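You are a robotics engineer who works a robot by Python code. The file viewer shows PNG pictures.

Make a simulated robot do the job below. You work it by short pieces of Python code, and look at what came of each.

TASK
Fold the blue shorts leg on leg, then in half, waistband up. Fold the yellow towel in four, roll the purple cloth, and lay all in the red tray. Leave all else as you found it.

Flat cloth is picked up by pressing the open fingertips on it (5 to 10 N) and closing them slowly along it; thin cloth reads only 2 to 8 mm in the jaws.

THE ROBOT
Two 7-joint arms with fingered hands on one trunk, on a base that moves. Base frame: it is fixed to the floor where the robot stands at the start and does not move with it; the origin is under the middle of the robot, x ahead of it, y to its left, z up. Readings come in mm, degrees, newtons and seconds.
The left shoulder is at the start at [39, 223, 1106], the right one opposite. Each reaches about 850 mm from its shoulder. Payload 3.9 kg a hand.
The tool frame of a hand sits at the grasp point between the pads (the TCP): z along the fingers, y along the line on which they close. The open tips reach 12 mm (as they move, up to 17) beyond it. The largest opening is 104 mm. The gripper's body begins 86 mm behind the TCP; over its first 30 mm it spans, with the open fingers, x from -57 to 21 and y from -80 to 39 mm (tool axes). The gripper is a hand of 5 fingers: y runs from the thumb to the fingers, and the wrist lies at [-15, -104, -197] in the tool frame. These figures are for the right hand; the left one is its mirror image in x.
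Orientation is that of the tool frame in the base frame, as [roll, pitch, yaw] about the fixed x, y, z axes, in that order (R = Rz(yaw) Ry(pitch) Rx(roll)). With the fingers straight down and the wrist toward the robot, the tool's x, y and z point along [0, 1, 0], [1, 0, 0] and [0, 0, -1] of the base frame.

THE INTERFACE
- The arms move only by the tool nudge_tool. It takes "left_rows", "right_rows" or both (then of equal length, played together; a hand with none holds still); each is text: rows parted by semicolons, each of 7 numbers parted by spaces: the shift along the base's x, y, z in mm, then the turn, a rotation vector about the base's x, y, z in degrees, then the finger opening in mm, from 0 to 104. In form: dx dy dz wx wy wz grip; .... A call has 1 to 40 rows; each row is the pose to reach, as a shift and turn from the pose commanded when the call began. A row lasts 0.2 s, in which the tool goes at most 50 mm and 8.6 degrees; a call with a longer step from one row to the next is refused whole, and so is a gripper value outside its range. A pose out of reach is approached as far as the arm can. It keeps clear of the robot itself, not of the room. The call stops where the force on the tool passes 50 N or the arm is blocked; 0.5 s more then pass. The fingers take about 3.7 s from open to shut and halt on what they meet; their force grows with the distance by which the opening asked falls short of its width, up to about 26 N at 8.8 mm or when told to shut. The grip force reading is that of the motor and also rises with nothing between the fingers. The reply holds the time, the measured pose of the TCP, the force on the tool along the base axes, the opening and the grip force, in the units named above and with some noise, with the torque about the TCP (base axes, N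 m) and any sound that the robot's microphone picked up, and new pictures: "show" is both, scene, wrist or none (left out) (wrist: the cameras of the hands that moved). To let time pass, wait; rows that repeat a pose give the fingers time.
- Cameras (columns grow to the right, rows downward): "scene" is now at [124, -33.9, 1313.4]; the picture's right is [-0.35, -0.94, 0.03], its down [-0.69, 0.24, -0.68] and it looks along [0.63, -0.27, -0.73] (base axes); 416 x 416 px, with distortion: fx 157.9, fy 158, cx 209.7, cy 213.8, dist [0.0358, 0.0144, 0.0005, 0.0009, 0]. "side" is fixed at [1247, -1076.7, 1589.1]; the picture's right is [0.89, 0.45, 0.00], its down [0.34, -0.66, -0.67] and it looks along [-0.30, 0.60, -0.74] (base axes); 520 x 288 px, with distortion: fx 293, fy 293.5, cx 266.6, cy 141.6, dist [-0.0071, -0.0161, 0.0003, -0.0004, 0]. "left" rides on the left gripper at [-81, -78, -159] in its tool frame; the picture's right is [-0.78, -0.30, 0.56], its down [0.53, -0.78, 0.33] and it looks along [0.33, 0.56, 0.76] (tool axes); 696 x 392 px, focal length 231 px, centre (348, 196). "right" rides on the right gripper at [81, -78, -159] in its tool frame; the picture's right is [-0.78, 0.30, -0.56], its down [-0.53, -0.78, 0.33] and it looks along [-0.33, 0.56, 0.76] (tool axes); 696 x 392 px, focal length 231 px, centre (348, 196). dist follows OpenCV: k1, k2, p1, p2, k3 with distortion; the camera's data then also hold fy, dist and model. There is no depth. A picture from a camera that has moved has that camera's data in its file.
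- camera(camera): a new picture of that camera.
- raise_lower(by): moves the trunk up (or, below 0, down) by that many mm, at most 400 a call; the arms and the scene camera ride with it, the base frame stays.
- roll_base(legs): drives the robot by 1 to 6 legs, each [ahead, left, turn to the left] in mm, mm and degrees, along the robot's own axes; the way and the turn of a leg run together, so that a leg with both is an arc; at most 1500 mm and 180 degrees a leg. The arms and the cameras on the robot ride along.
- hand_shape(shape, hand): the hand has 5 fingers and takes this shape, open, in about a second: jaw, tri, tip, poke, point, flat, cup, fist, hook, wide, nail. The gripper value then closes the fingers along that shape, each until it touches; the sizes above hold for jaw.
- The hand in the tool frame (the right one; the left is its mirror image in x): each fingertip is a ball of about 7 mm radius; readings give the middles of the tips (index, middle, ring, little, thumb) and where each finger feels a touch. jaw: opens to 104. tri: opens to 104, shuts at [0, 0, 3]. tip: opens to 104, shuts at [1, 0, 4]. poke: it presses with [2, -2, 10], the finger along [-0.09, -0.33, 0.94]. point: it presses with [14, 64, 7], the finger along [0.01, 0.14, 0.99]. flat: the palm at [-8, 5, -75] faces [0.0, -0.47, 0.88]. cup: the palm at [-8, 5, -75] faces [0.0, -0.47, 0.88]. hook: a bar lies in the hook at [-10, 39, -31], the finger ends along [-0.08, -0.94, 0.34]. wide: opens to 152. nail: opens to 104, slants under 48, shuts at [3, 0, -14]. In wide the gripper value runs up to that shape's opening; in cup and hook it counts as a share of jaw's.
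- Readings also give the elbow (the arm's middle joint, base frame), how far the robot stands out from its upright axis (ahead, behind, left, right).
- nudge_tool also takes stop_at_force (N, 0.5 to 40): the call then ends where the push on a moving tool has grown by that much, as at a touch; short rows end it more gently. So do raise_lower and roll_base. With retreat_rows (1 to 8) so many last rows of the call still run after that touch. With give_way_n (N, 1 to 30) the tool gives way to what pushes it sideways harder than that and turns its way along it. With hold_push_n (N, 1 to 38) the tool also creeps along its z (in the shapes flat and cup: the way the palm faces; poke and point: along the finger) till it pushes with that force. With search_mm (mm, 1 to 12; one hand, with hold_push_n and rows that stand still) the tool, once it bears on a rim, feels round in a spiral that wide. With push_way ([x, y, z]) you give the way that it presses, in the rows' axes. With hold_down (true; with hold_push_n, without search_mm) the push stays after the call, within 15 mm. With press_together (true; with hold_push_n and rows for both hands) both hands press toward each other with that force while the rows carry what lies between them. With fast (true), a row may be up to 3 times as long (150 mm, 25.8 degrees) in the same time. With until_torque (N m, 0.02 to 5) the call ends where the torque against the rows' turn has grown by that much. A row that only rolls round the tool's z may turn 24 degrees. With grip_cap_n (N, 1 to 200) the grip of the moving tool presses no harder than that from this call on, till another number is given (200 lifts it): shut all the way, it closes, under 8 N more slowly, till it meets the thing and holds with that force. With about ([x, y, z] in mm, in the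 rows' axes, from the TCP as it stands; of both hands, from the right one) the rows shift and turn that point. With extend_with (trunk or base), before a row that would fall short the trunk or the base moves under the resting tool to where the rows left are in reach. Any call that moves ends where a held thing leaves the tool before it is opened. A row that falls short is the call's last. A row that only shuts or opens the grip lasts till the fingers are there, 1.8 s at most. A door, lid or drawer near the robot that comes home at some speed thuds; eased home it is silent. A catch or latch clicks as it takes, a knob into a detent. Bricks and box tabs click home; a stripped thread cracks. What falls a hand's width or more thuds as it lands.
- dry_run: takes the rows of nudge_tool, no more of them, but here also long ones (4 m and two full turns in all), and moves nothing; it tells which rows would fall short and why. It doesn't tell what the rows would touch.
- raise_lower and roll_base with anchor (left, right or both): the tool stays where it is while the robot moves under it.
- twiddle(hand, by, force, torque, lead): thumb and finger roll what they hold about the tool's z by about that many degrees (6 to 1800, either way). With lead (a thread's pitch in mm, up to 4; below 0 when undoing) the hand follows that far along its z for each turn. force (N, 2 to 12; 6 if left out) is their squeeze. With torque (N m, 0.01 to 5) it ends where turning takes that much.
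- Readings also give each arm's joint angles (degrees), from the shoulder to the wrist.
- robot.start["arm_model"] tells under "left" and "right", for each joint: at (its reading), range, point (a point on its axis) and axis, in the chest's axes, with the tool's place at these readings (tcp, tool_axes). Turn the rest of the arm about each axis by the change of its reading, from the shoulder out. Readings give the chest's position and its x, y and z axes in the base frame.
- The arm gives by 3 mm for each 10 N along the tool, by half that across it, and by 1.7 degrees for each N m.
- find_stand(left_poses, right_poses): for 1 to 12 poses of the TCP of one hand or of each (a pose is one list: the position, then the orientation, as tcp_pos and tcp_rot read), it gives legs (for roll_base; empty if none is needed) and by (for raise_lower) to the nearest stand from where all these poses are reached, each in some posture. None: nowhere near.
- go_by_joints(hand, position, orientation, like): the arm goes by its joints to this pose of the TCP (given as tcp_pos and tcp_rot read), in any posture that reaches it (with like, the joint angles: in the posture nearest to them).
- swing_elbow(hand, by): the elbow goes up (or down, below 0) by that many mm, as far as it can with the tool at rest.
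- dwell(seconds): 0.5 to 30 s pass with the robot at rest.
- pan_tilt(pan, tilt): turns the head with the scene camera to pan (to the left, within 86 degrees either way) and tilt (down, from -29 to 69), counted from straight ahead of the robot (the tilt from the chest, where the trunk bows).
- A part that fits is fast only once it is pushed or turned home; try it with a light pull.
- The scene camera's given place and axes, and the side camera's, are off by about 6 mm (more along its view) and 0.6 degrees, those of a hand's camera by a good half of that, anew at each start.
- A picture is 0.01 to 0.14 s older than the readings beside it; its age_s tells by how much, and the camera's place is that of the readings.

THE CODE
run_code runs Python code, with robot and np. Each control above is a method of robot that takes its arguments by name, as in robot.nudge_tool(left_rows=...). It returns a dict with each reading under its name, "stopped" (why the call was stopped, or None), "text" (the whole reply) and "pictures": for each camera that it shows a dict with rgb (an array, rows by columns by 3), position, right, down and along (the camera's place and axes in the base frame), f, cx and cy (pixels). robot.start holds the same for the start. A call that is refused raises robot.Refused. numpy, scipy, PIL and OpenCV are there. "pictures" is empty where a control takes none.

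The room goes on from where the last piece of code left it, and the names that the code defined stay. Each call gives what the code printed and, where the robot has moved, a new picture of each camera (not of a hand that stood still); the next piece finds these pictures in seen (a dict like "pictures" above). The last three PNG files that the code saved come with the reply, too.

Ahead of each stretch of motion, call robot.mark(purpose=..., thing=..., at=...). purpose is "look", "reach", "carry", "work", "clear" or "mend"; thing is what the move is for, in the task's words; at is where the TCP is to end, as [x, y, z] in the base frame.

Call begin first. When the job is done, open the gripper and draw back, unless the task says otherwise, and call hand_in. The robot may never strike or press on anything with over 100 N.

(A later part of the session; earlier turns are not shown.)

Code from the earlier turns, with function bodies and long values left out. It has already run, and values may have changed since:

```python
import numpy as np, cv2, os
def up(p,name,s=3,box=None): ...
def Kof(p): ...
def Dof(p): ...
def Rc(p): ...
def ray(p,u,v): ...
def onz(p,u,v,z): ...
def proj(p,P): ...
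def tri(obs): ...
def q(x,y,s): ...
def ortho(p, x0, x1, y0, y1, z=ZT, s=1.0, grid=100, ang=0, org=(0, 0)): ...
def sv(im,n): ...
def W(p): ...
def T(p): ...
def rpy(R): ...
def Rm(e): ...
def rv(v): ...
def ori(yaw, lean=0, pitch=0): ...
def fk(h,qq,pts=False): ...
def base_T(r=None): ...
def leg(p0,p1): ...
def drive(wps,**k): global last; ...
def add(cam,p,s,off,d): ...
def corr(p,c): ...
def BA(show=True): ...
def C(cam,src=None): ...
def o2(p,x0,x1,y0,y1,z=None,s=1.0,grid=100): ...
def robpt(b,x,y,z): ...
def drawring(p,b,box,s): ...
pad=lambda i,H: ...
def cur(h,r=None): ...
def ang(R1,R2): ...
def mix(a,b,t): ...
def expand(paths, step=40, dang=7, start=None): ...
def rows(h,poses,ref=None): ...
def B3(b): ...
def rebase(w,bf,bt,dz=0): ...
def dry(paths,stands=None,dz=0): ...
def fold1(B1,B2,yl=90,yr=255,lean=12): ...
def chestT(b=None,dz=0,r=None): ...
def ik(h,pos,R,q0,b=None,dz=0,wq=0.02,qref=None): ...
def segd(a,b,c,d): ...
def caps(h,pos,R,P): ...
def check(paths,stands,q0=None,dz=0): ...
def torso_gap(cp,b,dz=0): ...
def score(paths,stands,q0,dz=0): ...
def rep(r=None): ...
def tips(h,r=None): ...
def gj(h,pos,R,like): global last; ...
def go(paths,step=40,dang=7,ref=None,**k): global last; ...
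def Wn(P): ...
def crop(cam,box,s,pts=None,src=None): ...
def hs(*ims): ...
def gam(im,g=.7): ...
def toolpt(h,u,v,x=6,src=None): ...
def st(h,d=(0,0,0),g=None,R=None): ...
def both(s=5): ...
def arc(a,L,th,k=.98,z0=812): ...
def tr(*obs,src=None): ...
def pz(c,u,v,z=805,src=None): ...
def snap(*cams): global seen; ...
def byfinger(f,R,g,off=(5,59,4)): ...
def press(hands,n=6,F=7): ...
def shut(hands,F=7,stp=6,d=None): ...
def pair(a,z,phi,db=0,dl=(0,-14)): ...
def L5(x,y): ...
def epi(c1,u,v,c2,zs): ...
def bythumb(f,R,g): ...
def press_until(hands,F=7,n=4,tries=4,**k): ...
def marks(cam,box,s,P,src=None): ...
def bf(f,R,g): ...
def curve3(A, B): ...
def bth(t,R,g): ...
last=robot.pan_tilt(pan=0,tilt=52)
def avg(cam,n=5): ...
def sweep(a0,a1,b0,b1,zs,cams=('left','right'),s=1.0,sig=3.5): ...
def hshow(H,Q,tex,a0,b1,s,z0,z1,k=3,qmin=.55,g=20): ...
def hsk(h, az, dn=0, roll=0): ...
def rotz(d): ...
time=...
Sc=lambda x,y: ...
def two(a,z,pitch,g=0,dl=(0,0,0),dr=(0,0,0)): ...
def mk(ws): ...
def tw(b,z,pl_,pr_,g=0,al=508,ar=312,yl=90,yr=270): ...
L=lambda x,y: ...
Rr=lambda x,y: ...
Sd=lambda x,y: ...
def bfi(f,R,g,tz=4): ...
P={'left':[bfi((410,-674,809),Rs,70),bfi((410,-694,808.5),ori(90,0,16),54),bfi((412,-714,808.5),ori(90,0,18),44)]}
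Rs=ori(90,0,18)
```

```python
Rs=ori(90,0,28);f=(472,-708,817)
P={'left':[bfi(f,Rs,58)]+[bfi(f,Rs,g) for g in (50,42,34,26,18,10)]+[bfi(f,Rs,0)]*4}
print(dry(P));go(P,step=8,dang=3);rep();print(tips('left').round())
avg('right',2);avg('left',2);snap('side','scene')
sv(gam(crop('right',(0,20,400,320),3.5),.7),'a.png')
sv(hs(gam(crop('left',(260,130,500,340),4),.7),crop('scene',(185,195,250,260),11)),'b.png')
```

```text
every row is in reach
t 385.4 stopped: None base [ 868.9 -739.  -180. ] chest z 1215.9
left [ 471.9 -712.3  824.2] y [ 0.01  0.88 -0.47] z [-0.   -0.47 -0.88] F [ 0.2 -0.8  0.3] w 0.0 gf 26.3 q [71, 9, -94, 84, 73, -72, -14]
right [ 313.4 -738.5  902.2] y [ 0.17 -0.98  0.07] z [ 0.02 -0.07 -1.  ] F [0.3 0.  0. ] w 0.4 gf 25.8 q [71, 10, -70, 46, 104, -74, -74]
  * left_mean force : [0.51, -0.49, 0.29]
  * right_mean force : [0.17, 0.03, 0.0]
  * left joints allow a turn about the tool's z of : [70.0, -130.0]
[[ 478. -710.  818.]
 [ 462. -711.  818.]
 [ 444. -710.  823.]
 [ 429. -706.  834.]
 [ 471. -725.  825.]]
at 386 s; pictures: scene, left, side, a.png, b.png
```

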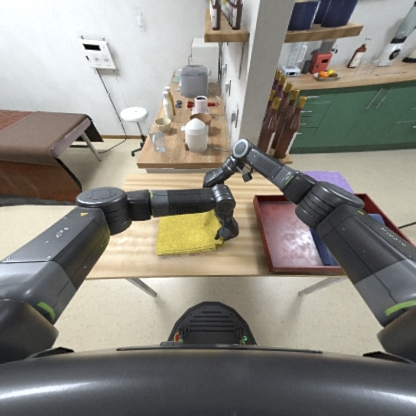

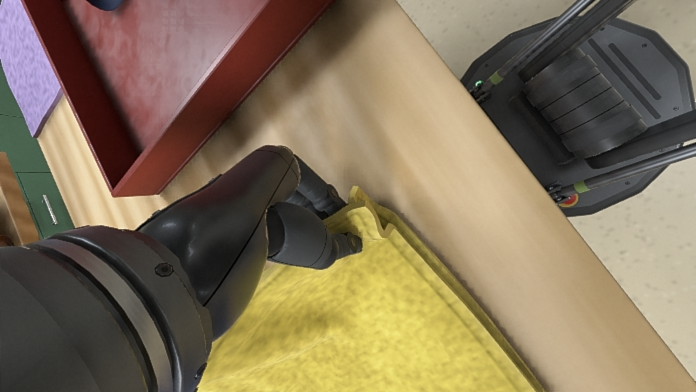

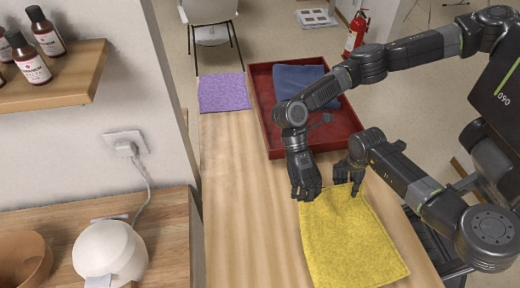

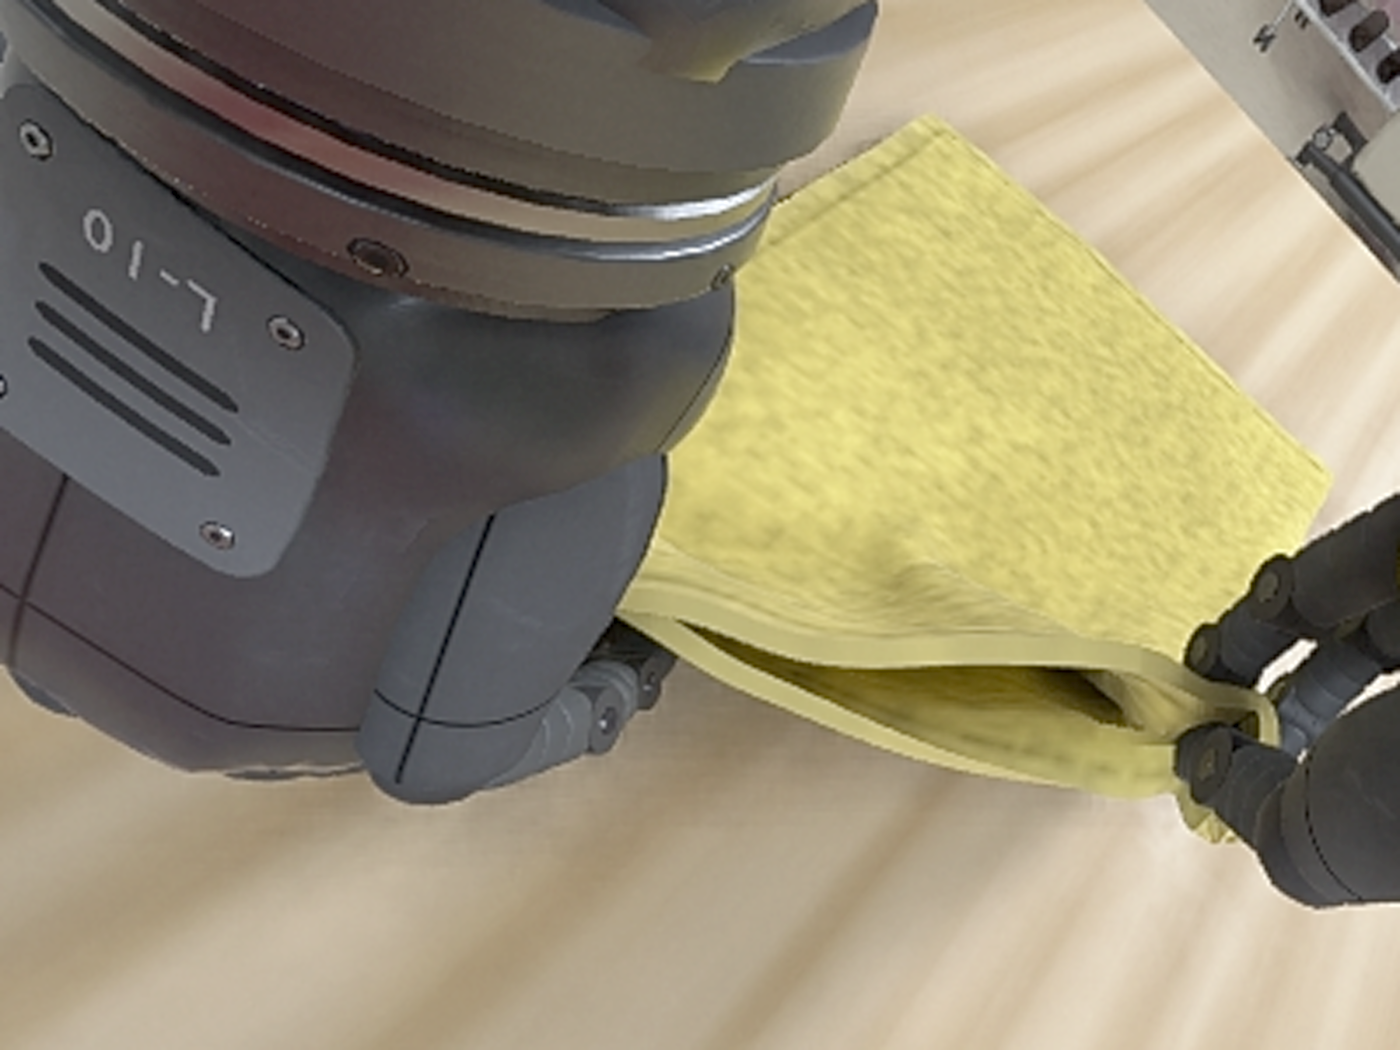

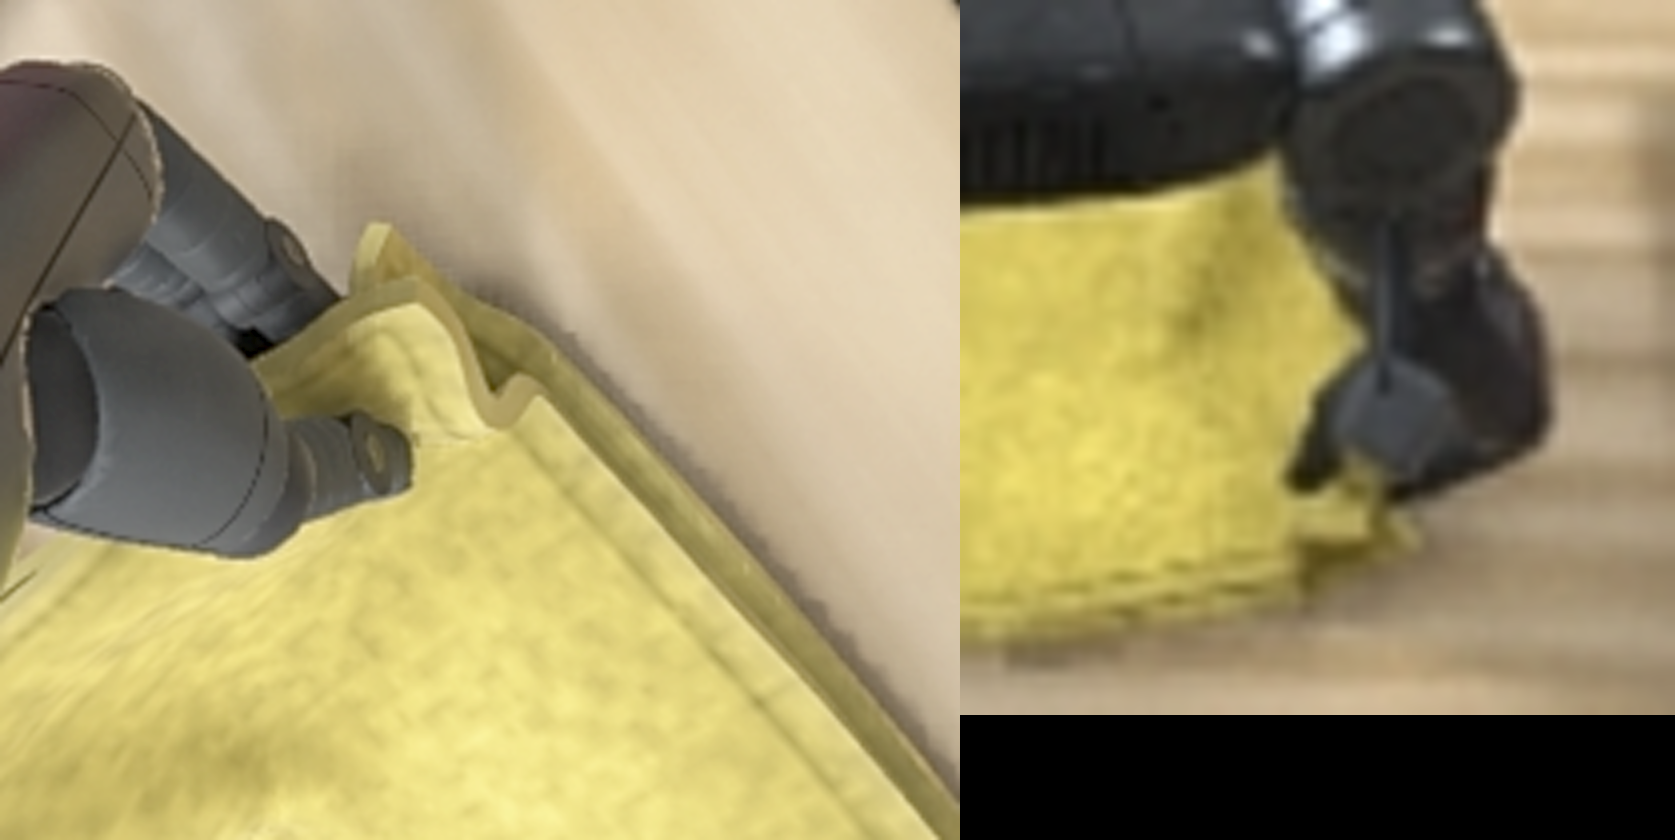

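```python
robot.mark(purpose='carry',thing='yellow towel',at=W([510,-760,1145]).tolist())
P={'left':[((486,-722,865),ori(90,0,16),0),((498,-742,925),ori(90,0,3),0)],'right':[((313,-739,906),ori(276,0,-4),0),((314,-744,925),ori(270,0,-4),0)]}
print(dry(P));go(P,step=12,dang=4);rep()
avg('right',2);avg('left',2);snap('side','scene')
sv(gam(crop('right',(0,20,400,320),3.5),.7),'a.png')
sv(hs(gam(crop('left',(260,130,500,392),3.5),.7),crop('scene',(145,175,250,270),9)),'b.png')
```

```text
every row is in reach
t 388.2 stopped: None base [ 868.9 -739.  -180. ] chest z 1215.5
left [ 496.8 -743.3  925.3] y [-0.    1.   -0.05] z [-0.   -0.05 -1.  ] F [-3.5 -0.2 -0.8] w 0.0 gf 25.9 q [71, 32, -82, 109, 83, -60, -17]
right [ 314.8 -744.8  925.4] y [ 0.01 -1.    0.06] z [-0.   -0.06 -1.  ] F [ 3.7 -0.1  0.5] w 0.4 gf 26.2 q [73, 15, -73, 58, 102, -66, -58]
  * left joints allow a turn about the tool's z of : [170.0, -160.0]
  * right joints allow a turn about the tool's z of : [180.0, -30.0]
at 388 s; pictures: scene, right, left, side, a.png, b.png
```

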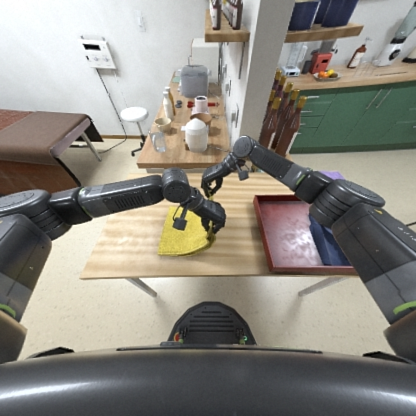

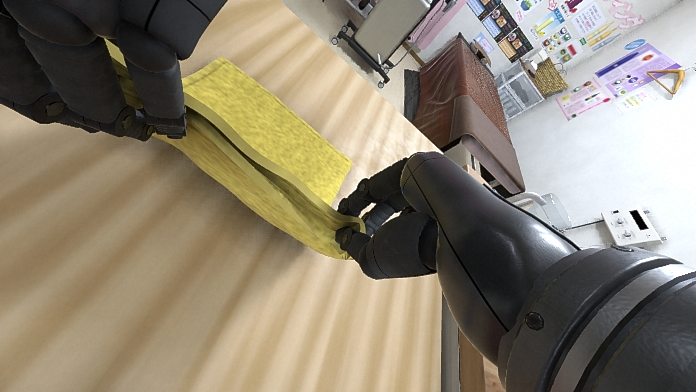

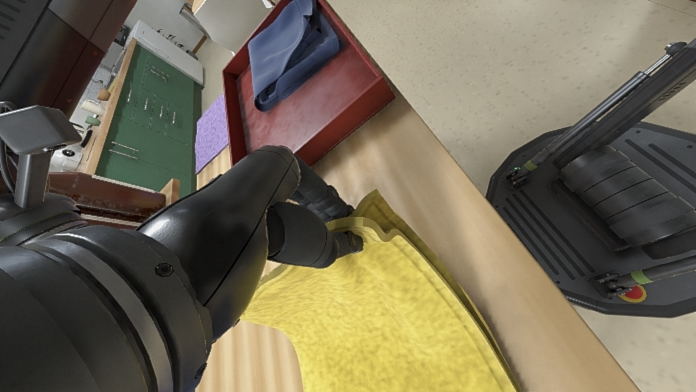

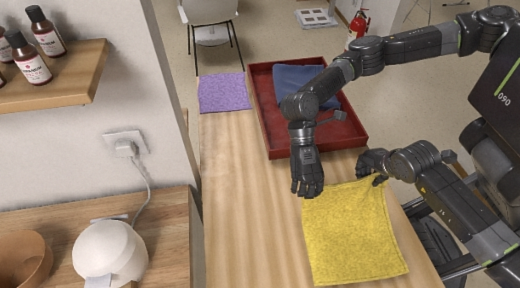

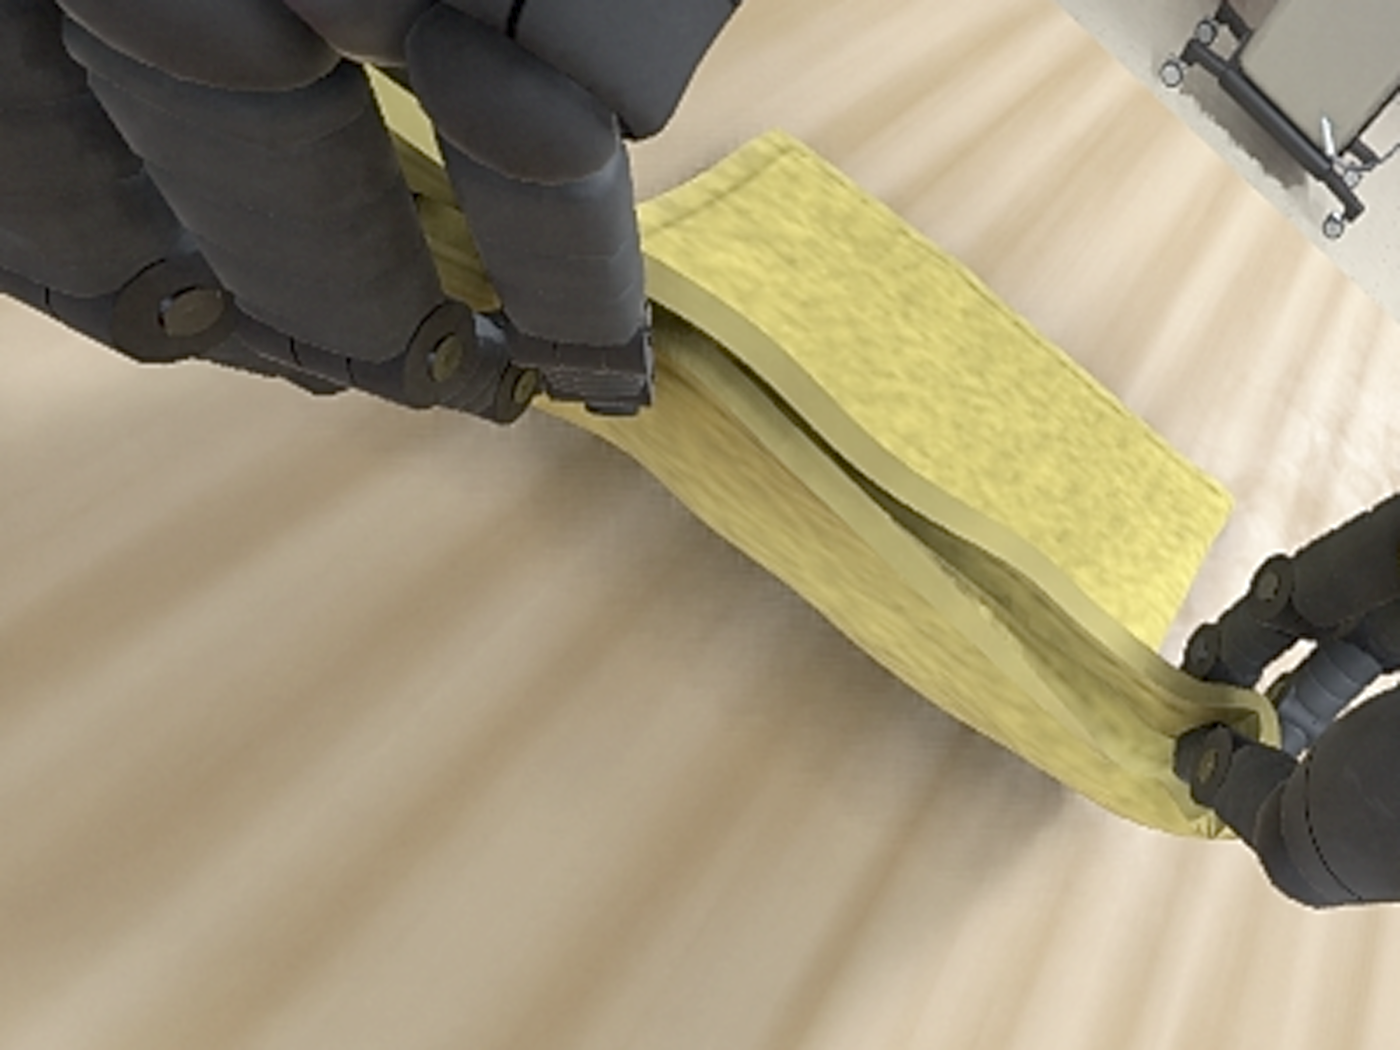

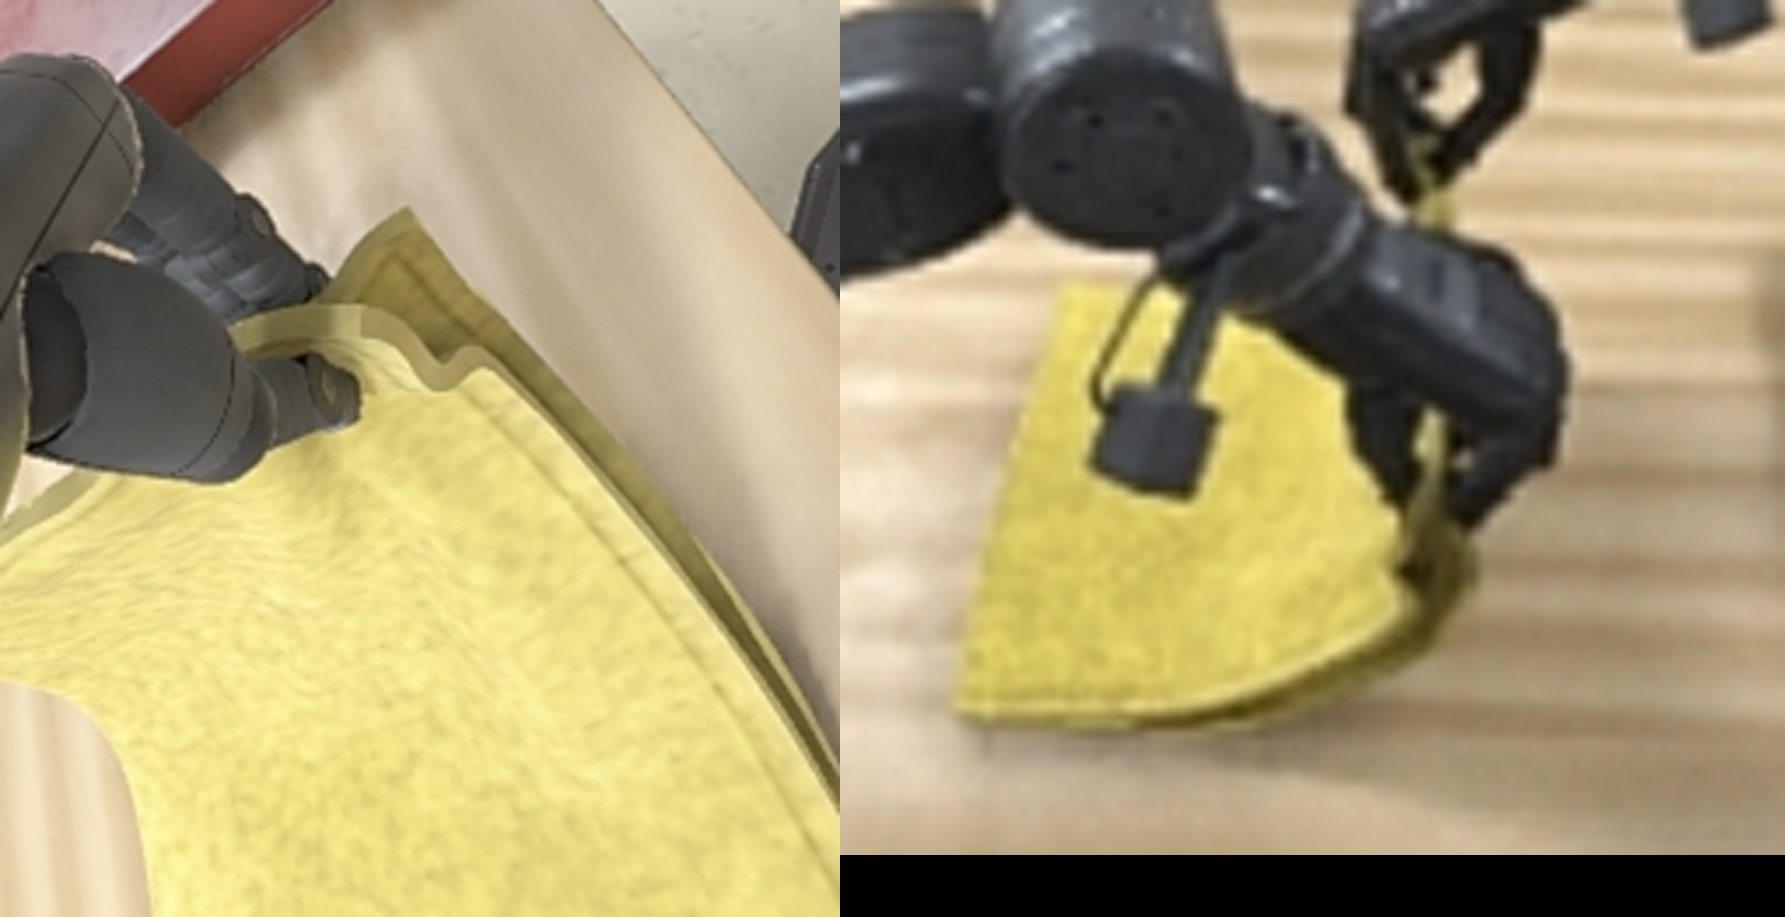

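```python
P={'left':[((495,-744,945),ori(90,0,2),0),((495,-744,1140),ori(90,0,0),0)],'right':[((319,-744,945),ori(270,0,-4),0),((319,-744,1140),ori(270,0,-5),0)]}
print(dry(P));go(P,step=[10,18]);rep();time.sleep(1)
snap('left','right','side','scene')
sv(gam(crop('right',(0,20,400,320),3.5),.7),'a.png')
sv(hs(gam(crop('left',(260,130,500,392),3.5),.7),crop('side',(280,90,440,270),5)),'b.png')
```

```text
every row is in reach
t 392.1 stopped: None base [ 868.9 -739.  -180. ] chest z 1214.9
left [ 496.5 -742.4 1139.8] y [0.01 1.   0.  ] z [ 0.01  0.   -1.  ] F [-0.6 -0.3 -0.5] w 0.0 gf 26.2 q [91, 30, -66, 107, 105, -76, -12]
right [ 318.6 -742.9 1139.8] y [-0.   -1.    0.09] z [ 0.   -0.09 -1.  ] F [ 0.7 -0.  -0.1] w 0.4 gf 26.4 q [91, 15, -65, 59, 108, -82, -45]
  * left joints allow a turn about the tool's z of : [150.0, -210.0]
  * right joints allow a turn about the tool's z of : [180.0, -30.0]
at 393 s; pictures: scene, right, left, side, a.png, b.png
```

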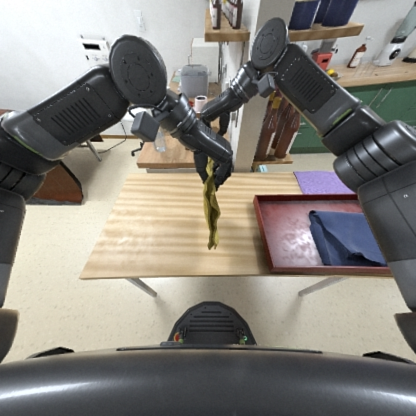

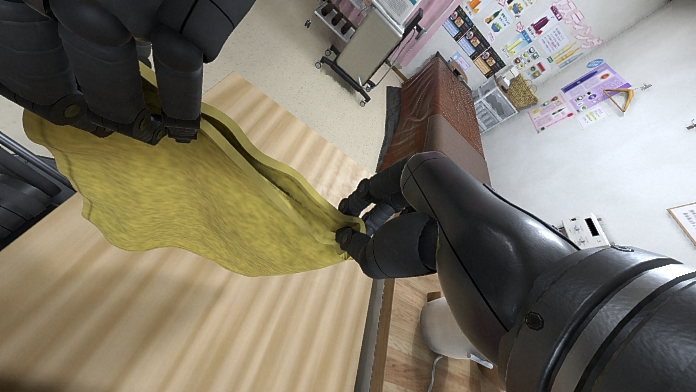

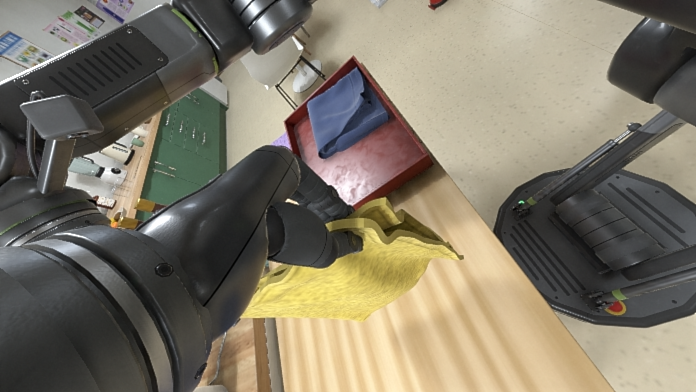

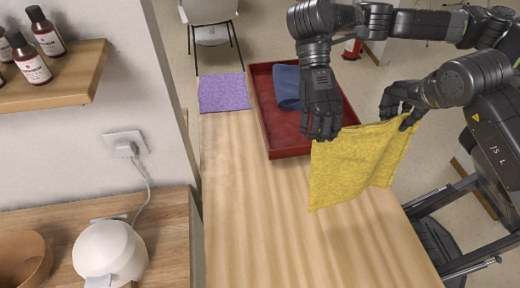

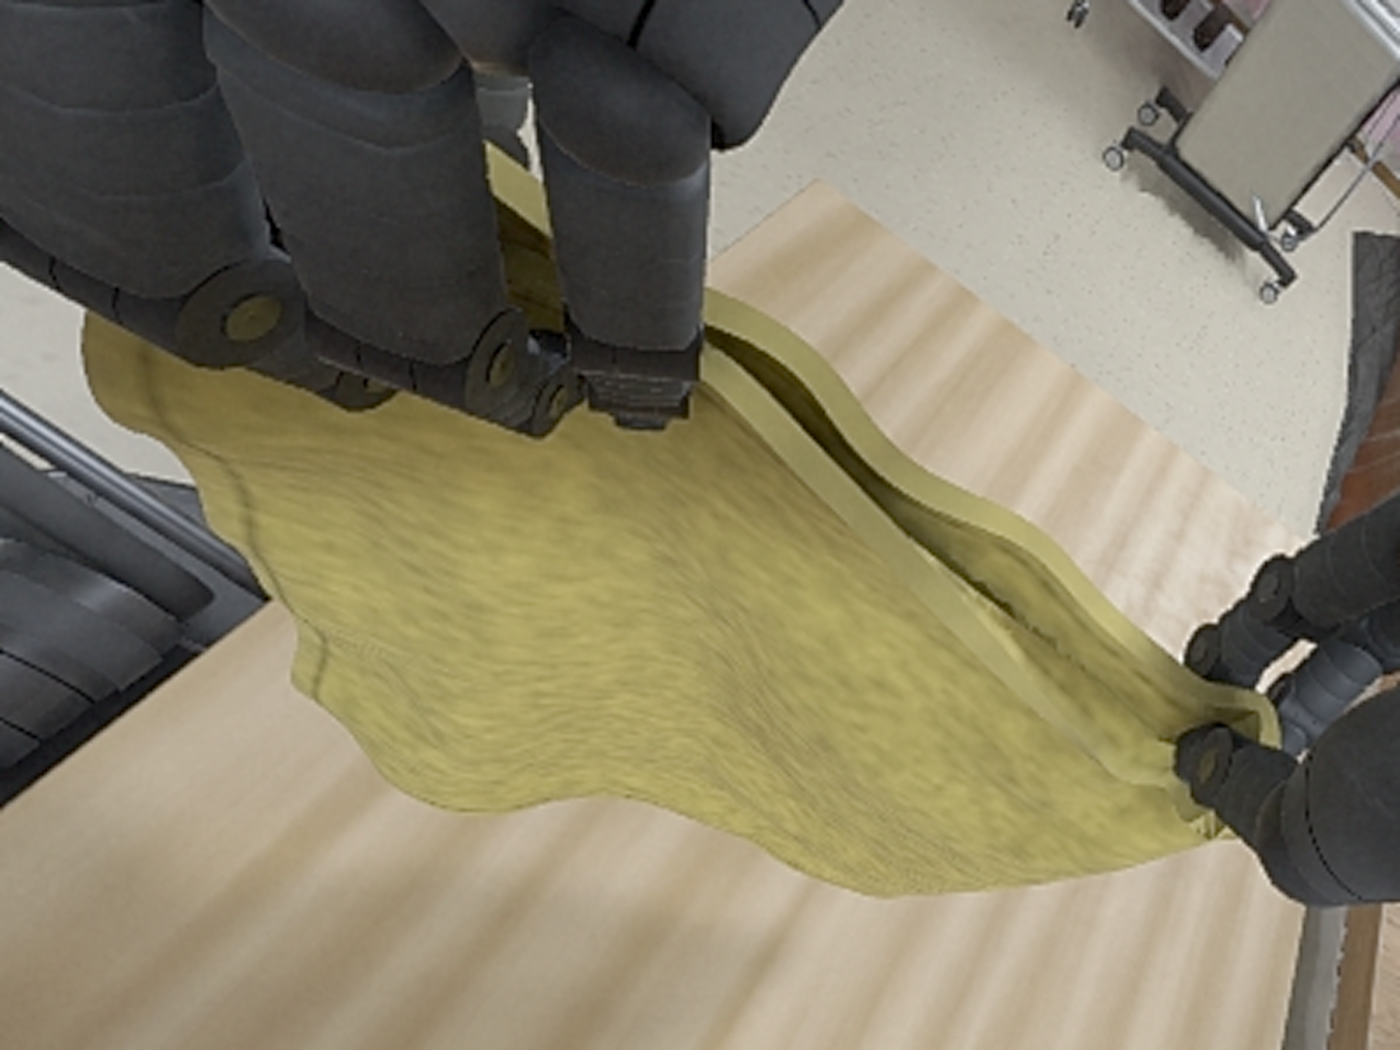

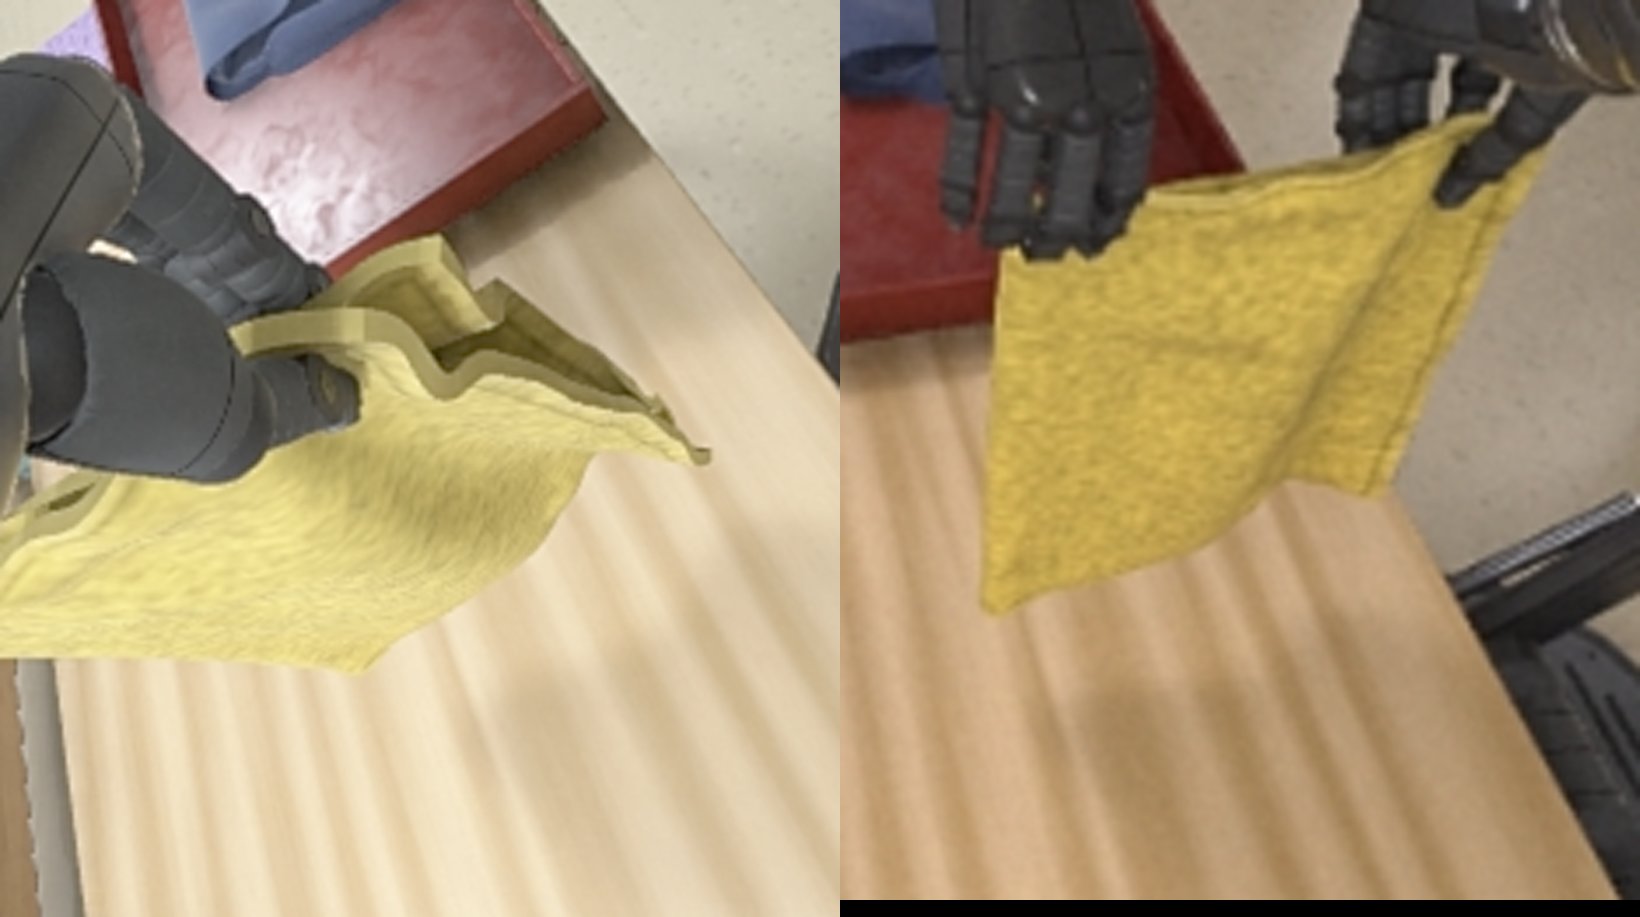

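```python
L=lambda x,y:('left',260+x/3.5-.5,130+y/3.5-.5);Rr=lambda x,y:('right',x/3.5-.5,20+y/3.5-.5);Sd=lambda x,y:('side',280+(x-840)/5-.5,90+y/5-.5)
print('near bottom',tr(L(703,462),Sd(1380,497),('scene',209.5,249)),'far bottom',tr(L(362,673),Sd(992,614)),tr(Rr(890,895),Sd(992,614)))
print('wave',tr(L(590,452),Sd(1290,478)))
print('near top',tr(L(360,320),Sd(1490,112)),tr(L(443,238),Sd(1552,140)))
print('far top',tr(Rr(1270,705),Sd(1003,250)))
sv(crop('scene',(185,140,240,260),8),'a.png')
q0={h:last[h+'_joint angles'] for h in('left','right')}
```

```text
near bottom (array([ 543. , -751.9,  882.3]), [2.9, 1.5, 3.0]) far bottom (array([ 317.9, -770.9,  851.9]), [1.6, 1.6]) (array([ 319.5, -762.2,  839.2]), [1.3, 1.3])
wave (array([ 498.6, -730.1,  883.2]), [1.9, 1.9])
near top (array([ 515.3, -736.8, 1154.8]), [8.4, 8.4]) (array([ 542.5, -737.6, 1147.3]), [1.8, 1.8])
far top (array([ 298.9, -762.2, 1141.7]), [9.6, 9.6])
at 393 s; pictures: a.png
```

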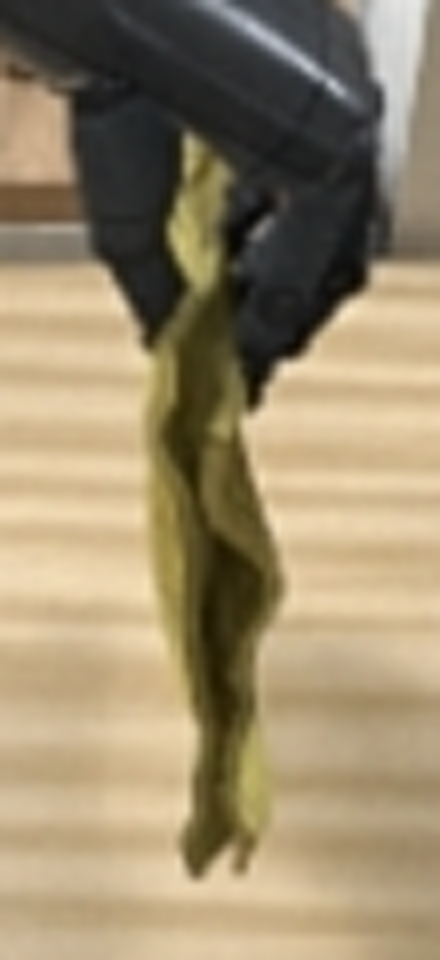

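```python
go({'left':[((494,-743,1138),ori(90,0,0),0)],'right':[((319,-743,1168),ori(270,0,-6),0)]},step=12)
robot.mark(purpose='carry',thing='yellow towel',at=W([330,-497,940]).tolist())
drive([[880,-335,180]]);rep();time.sleep(1)
snap('left','right','side','scene')
sv(hs(crop('side',(270,20,400,170),6),crop('scene',(165,140,260,280),6)),'a.png')
q0={h:last[h+'_joint angles'] for h in('left','right')};b0=base_T()
AL,AR=505,330
def t2(bl_,zl,br_,zr,pl_=0,pr_=-6,g=0): return ((np.array([AL,bl_,zl],float),ori(90,0,pl_),g),(np.array([AR,br_,zr],float),ori(270,0,pr_),g))
def t1(b,z): return t2(b,z-31,b,z)
P=mk([t1(-328,1128),t1(-352,1101),t1(-395,1062),t1(-450,1003),t1(-488,958),t1(-496,937)])
P2=mk([t2(-468,893,-460,916,5,-12),t2(-440,874,-423,888,11,-18),t2(-415,857,-391,862,16,-24),t2(-396,845,-366,845,20,-28)])
print(score({h:P[h]+P2[h] for h in P},[b0]*10,q0),dry({h:P[h]+P2[h] for h in P}))
```

```text
[[-11.1, -404.0, 0.0]] None [ 881.4 -336.4 -180.5]
t 397.9 stopped: None base [ 881.4 -336.4 -180.5] chest z 1215.5
left [ 506.  -341.  1137.9] y [-0.  1.  0.] z [-0.  0. -1.] F [ 0.2 -0.6  0.1] w 0.0 gf 25.7 q [90, 31, -67, 107, 104, -76, -12]
right [ 330.4 -341.  1167.4] y [-0.01 -1.    0.1 ] z [ 0.  -0.1 -1. ] F [ 0.1  0.  -0.4] w 0.4 gf 25.8 q [94, 15, -66, 56, 110, -83, -45]
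{'err': 0, 'gap': 92, 'torso': 162, 'marg': 15} every row is in reach
at 400 s; pictures: scene, right, left, side, a.png
```

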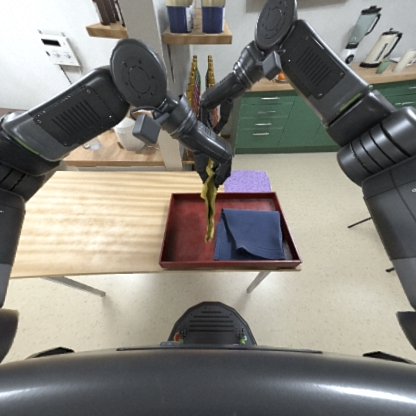

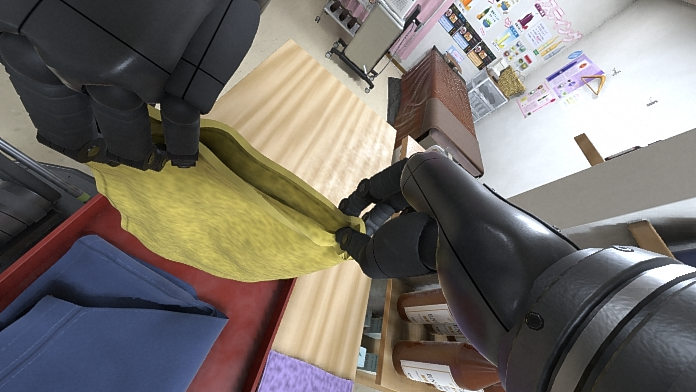

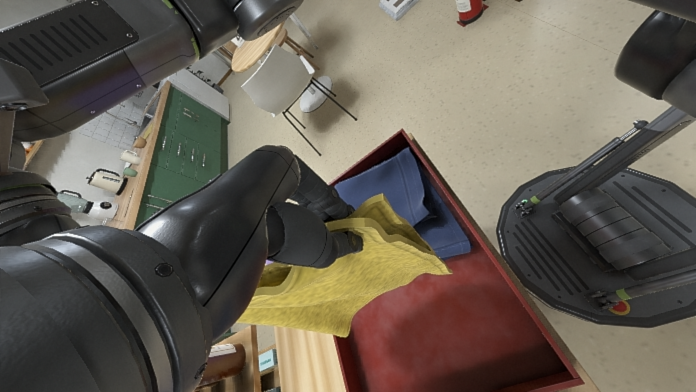

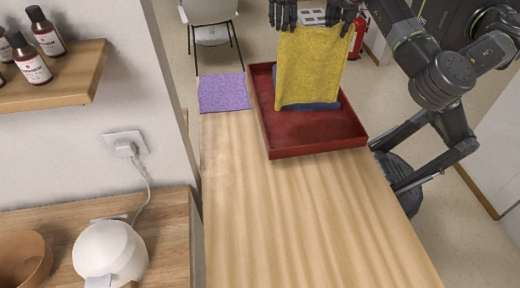

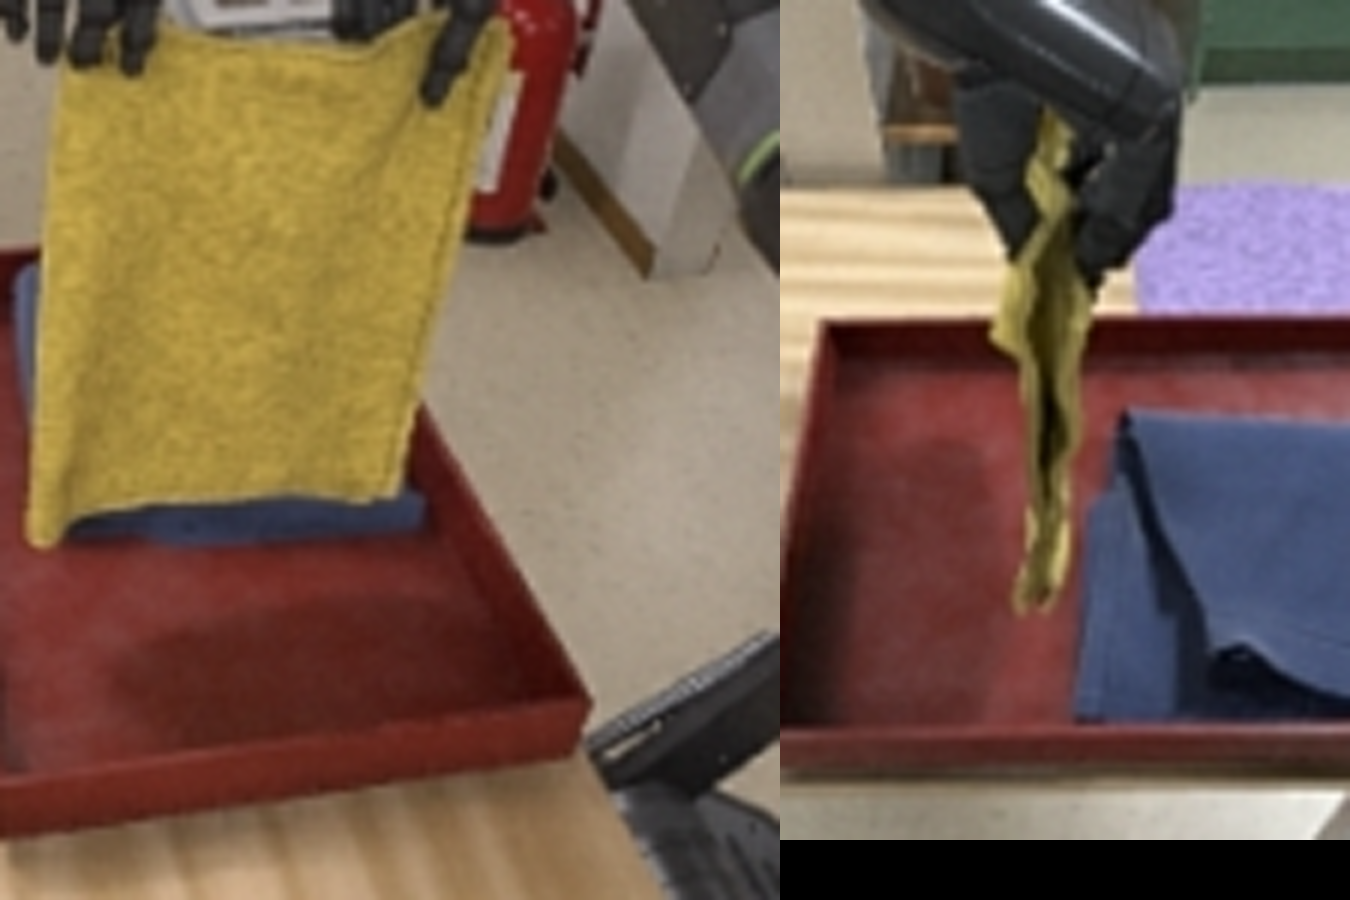

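```python
print('near',tr(('side',336.5,102.5),('left',450,273)),'far',tr(('side',277,110.5),('left',347,337)))
P=mk([t1(-322,1122),t1(-350,1101),t1(-395,1070),t1(-450,1010),t1(-488,962),t1(-496,940)])
go(P,step=[22,14,14,18,16,11]);rep();time.sleep(0.5)
snap('left','right','side','scene')
sv(hs(crop('side',(260,60,380,170),7),crop('scene',(150,180,250,280),7)),'a.png')
sv(hs(*[gam(o2(C(c),240,600,-540,-280,z=812,s=2.2,grid=50),0.7) for c in ('right','scene')]),'b.png')
```

```text
near (array([ 528.1, -360.3,  871.8]), [4.0, 4.0]) far (array([ 302.6, -385. ,  885. ]), [1.6, 1.6])
t 407.5 stopped: None base [ 881.3 -336.2 -180.5] chest z 1215.6
left [ 504.9 -494.4  909.5] y [-0.  1.  0.] z [-0.  0. -1.] F [ 0.1 -0.6  0.2] w 0.0 gf 26.4 q [61, 57, -72, 111, 97, -60, -45]
right [ 330.7 -494.9  939.5] y [ 0.   -0.99  0.11] z [ 0.   -0.11 -0.99] F [ 0.2 -0.   0.2] w 0.4 gf 25.5 q [78, -8, -79, 36, 108, -60, -58]
  * left joints allow a turn about the tool's z of : [160.0, -120.0]
  * right joints allow a turn about the tool's z of : [120.0, -10.0]
at 408 s; pictures: scene, right, left, side, a.png, b.png
```

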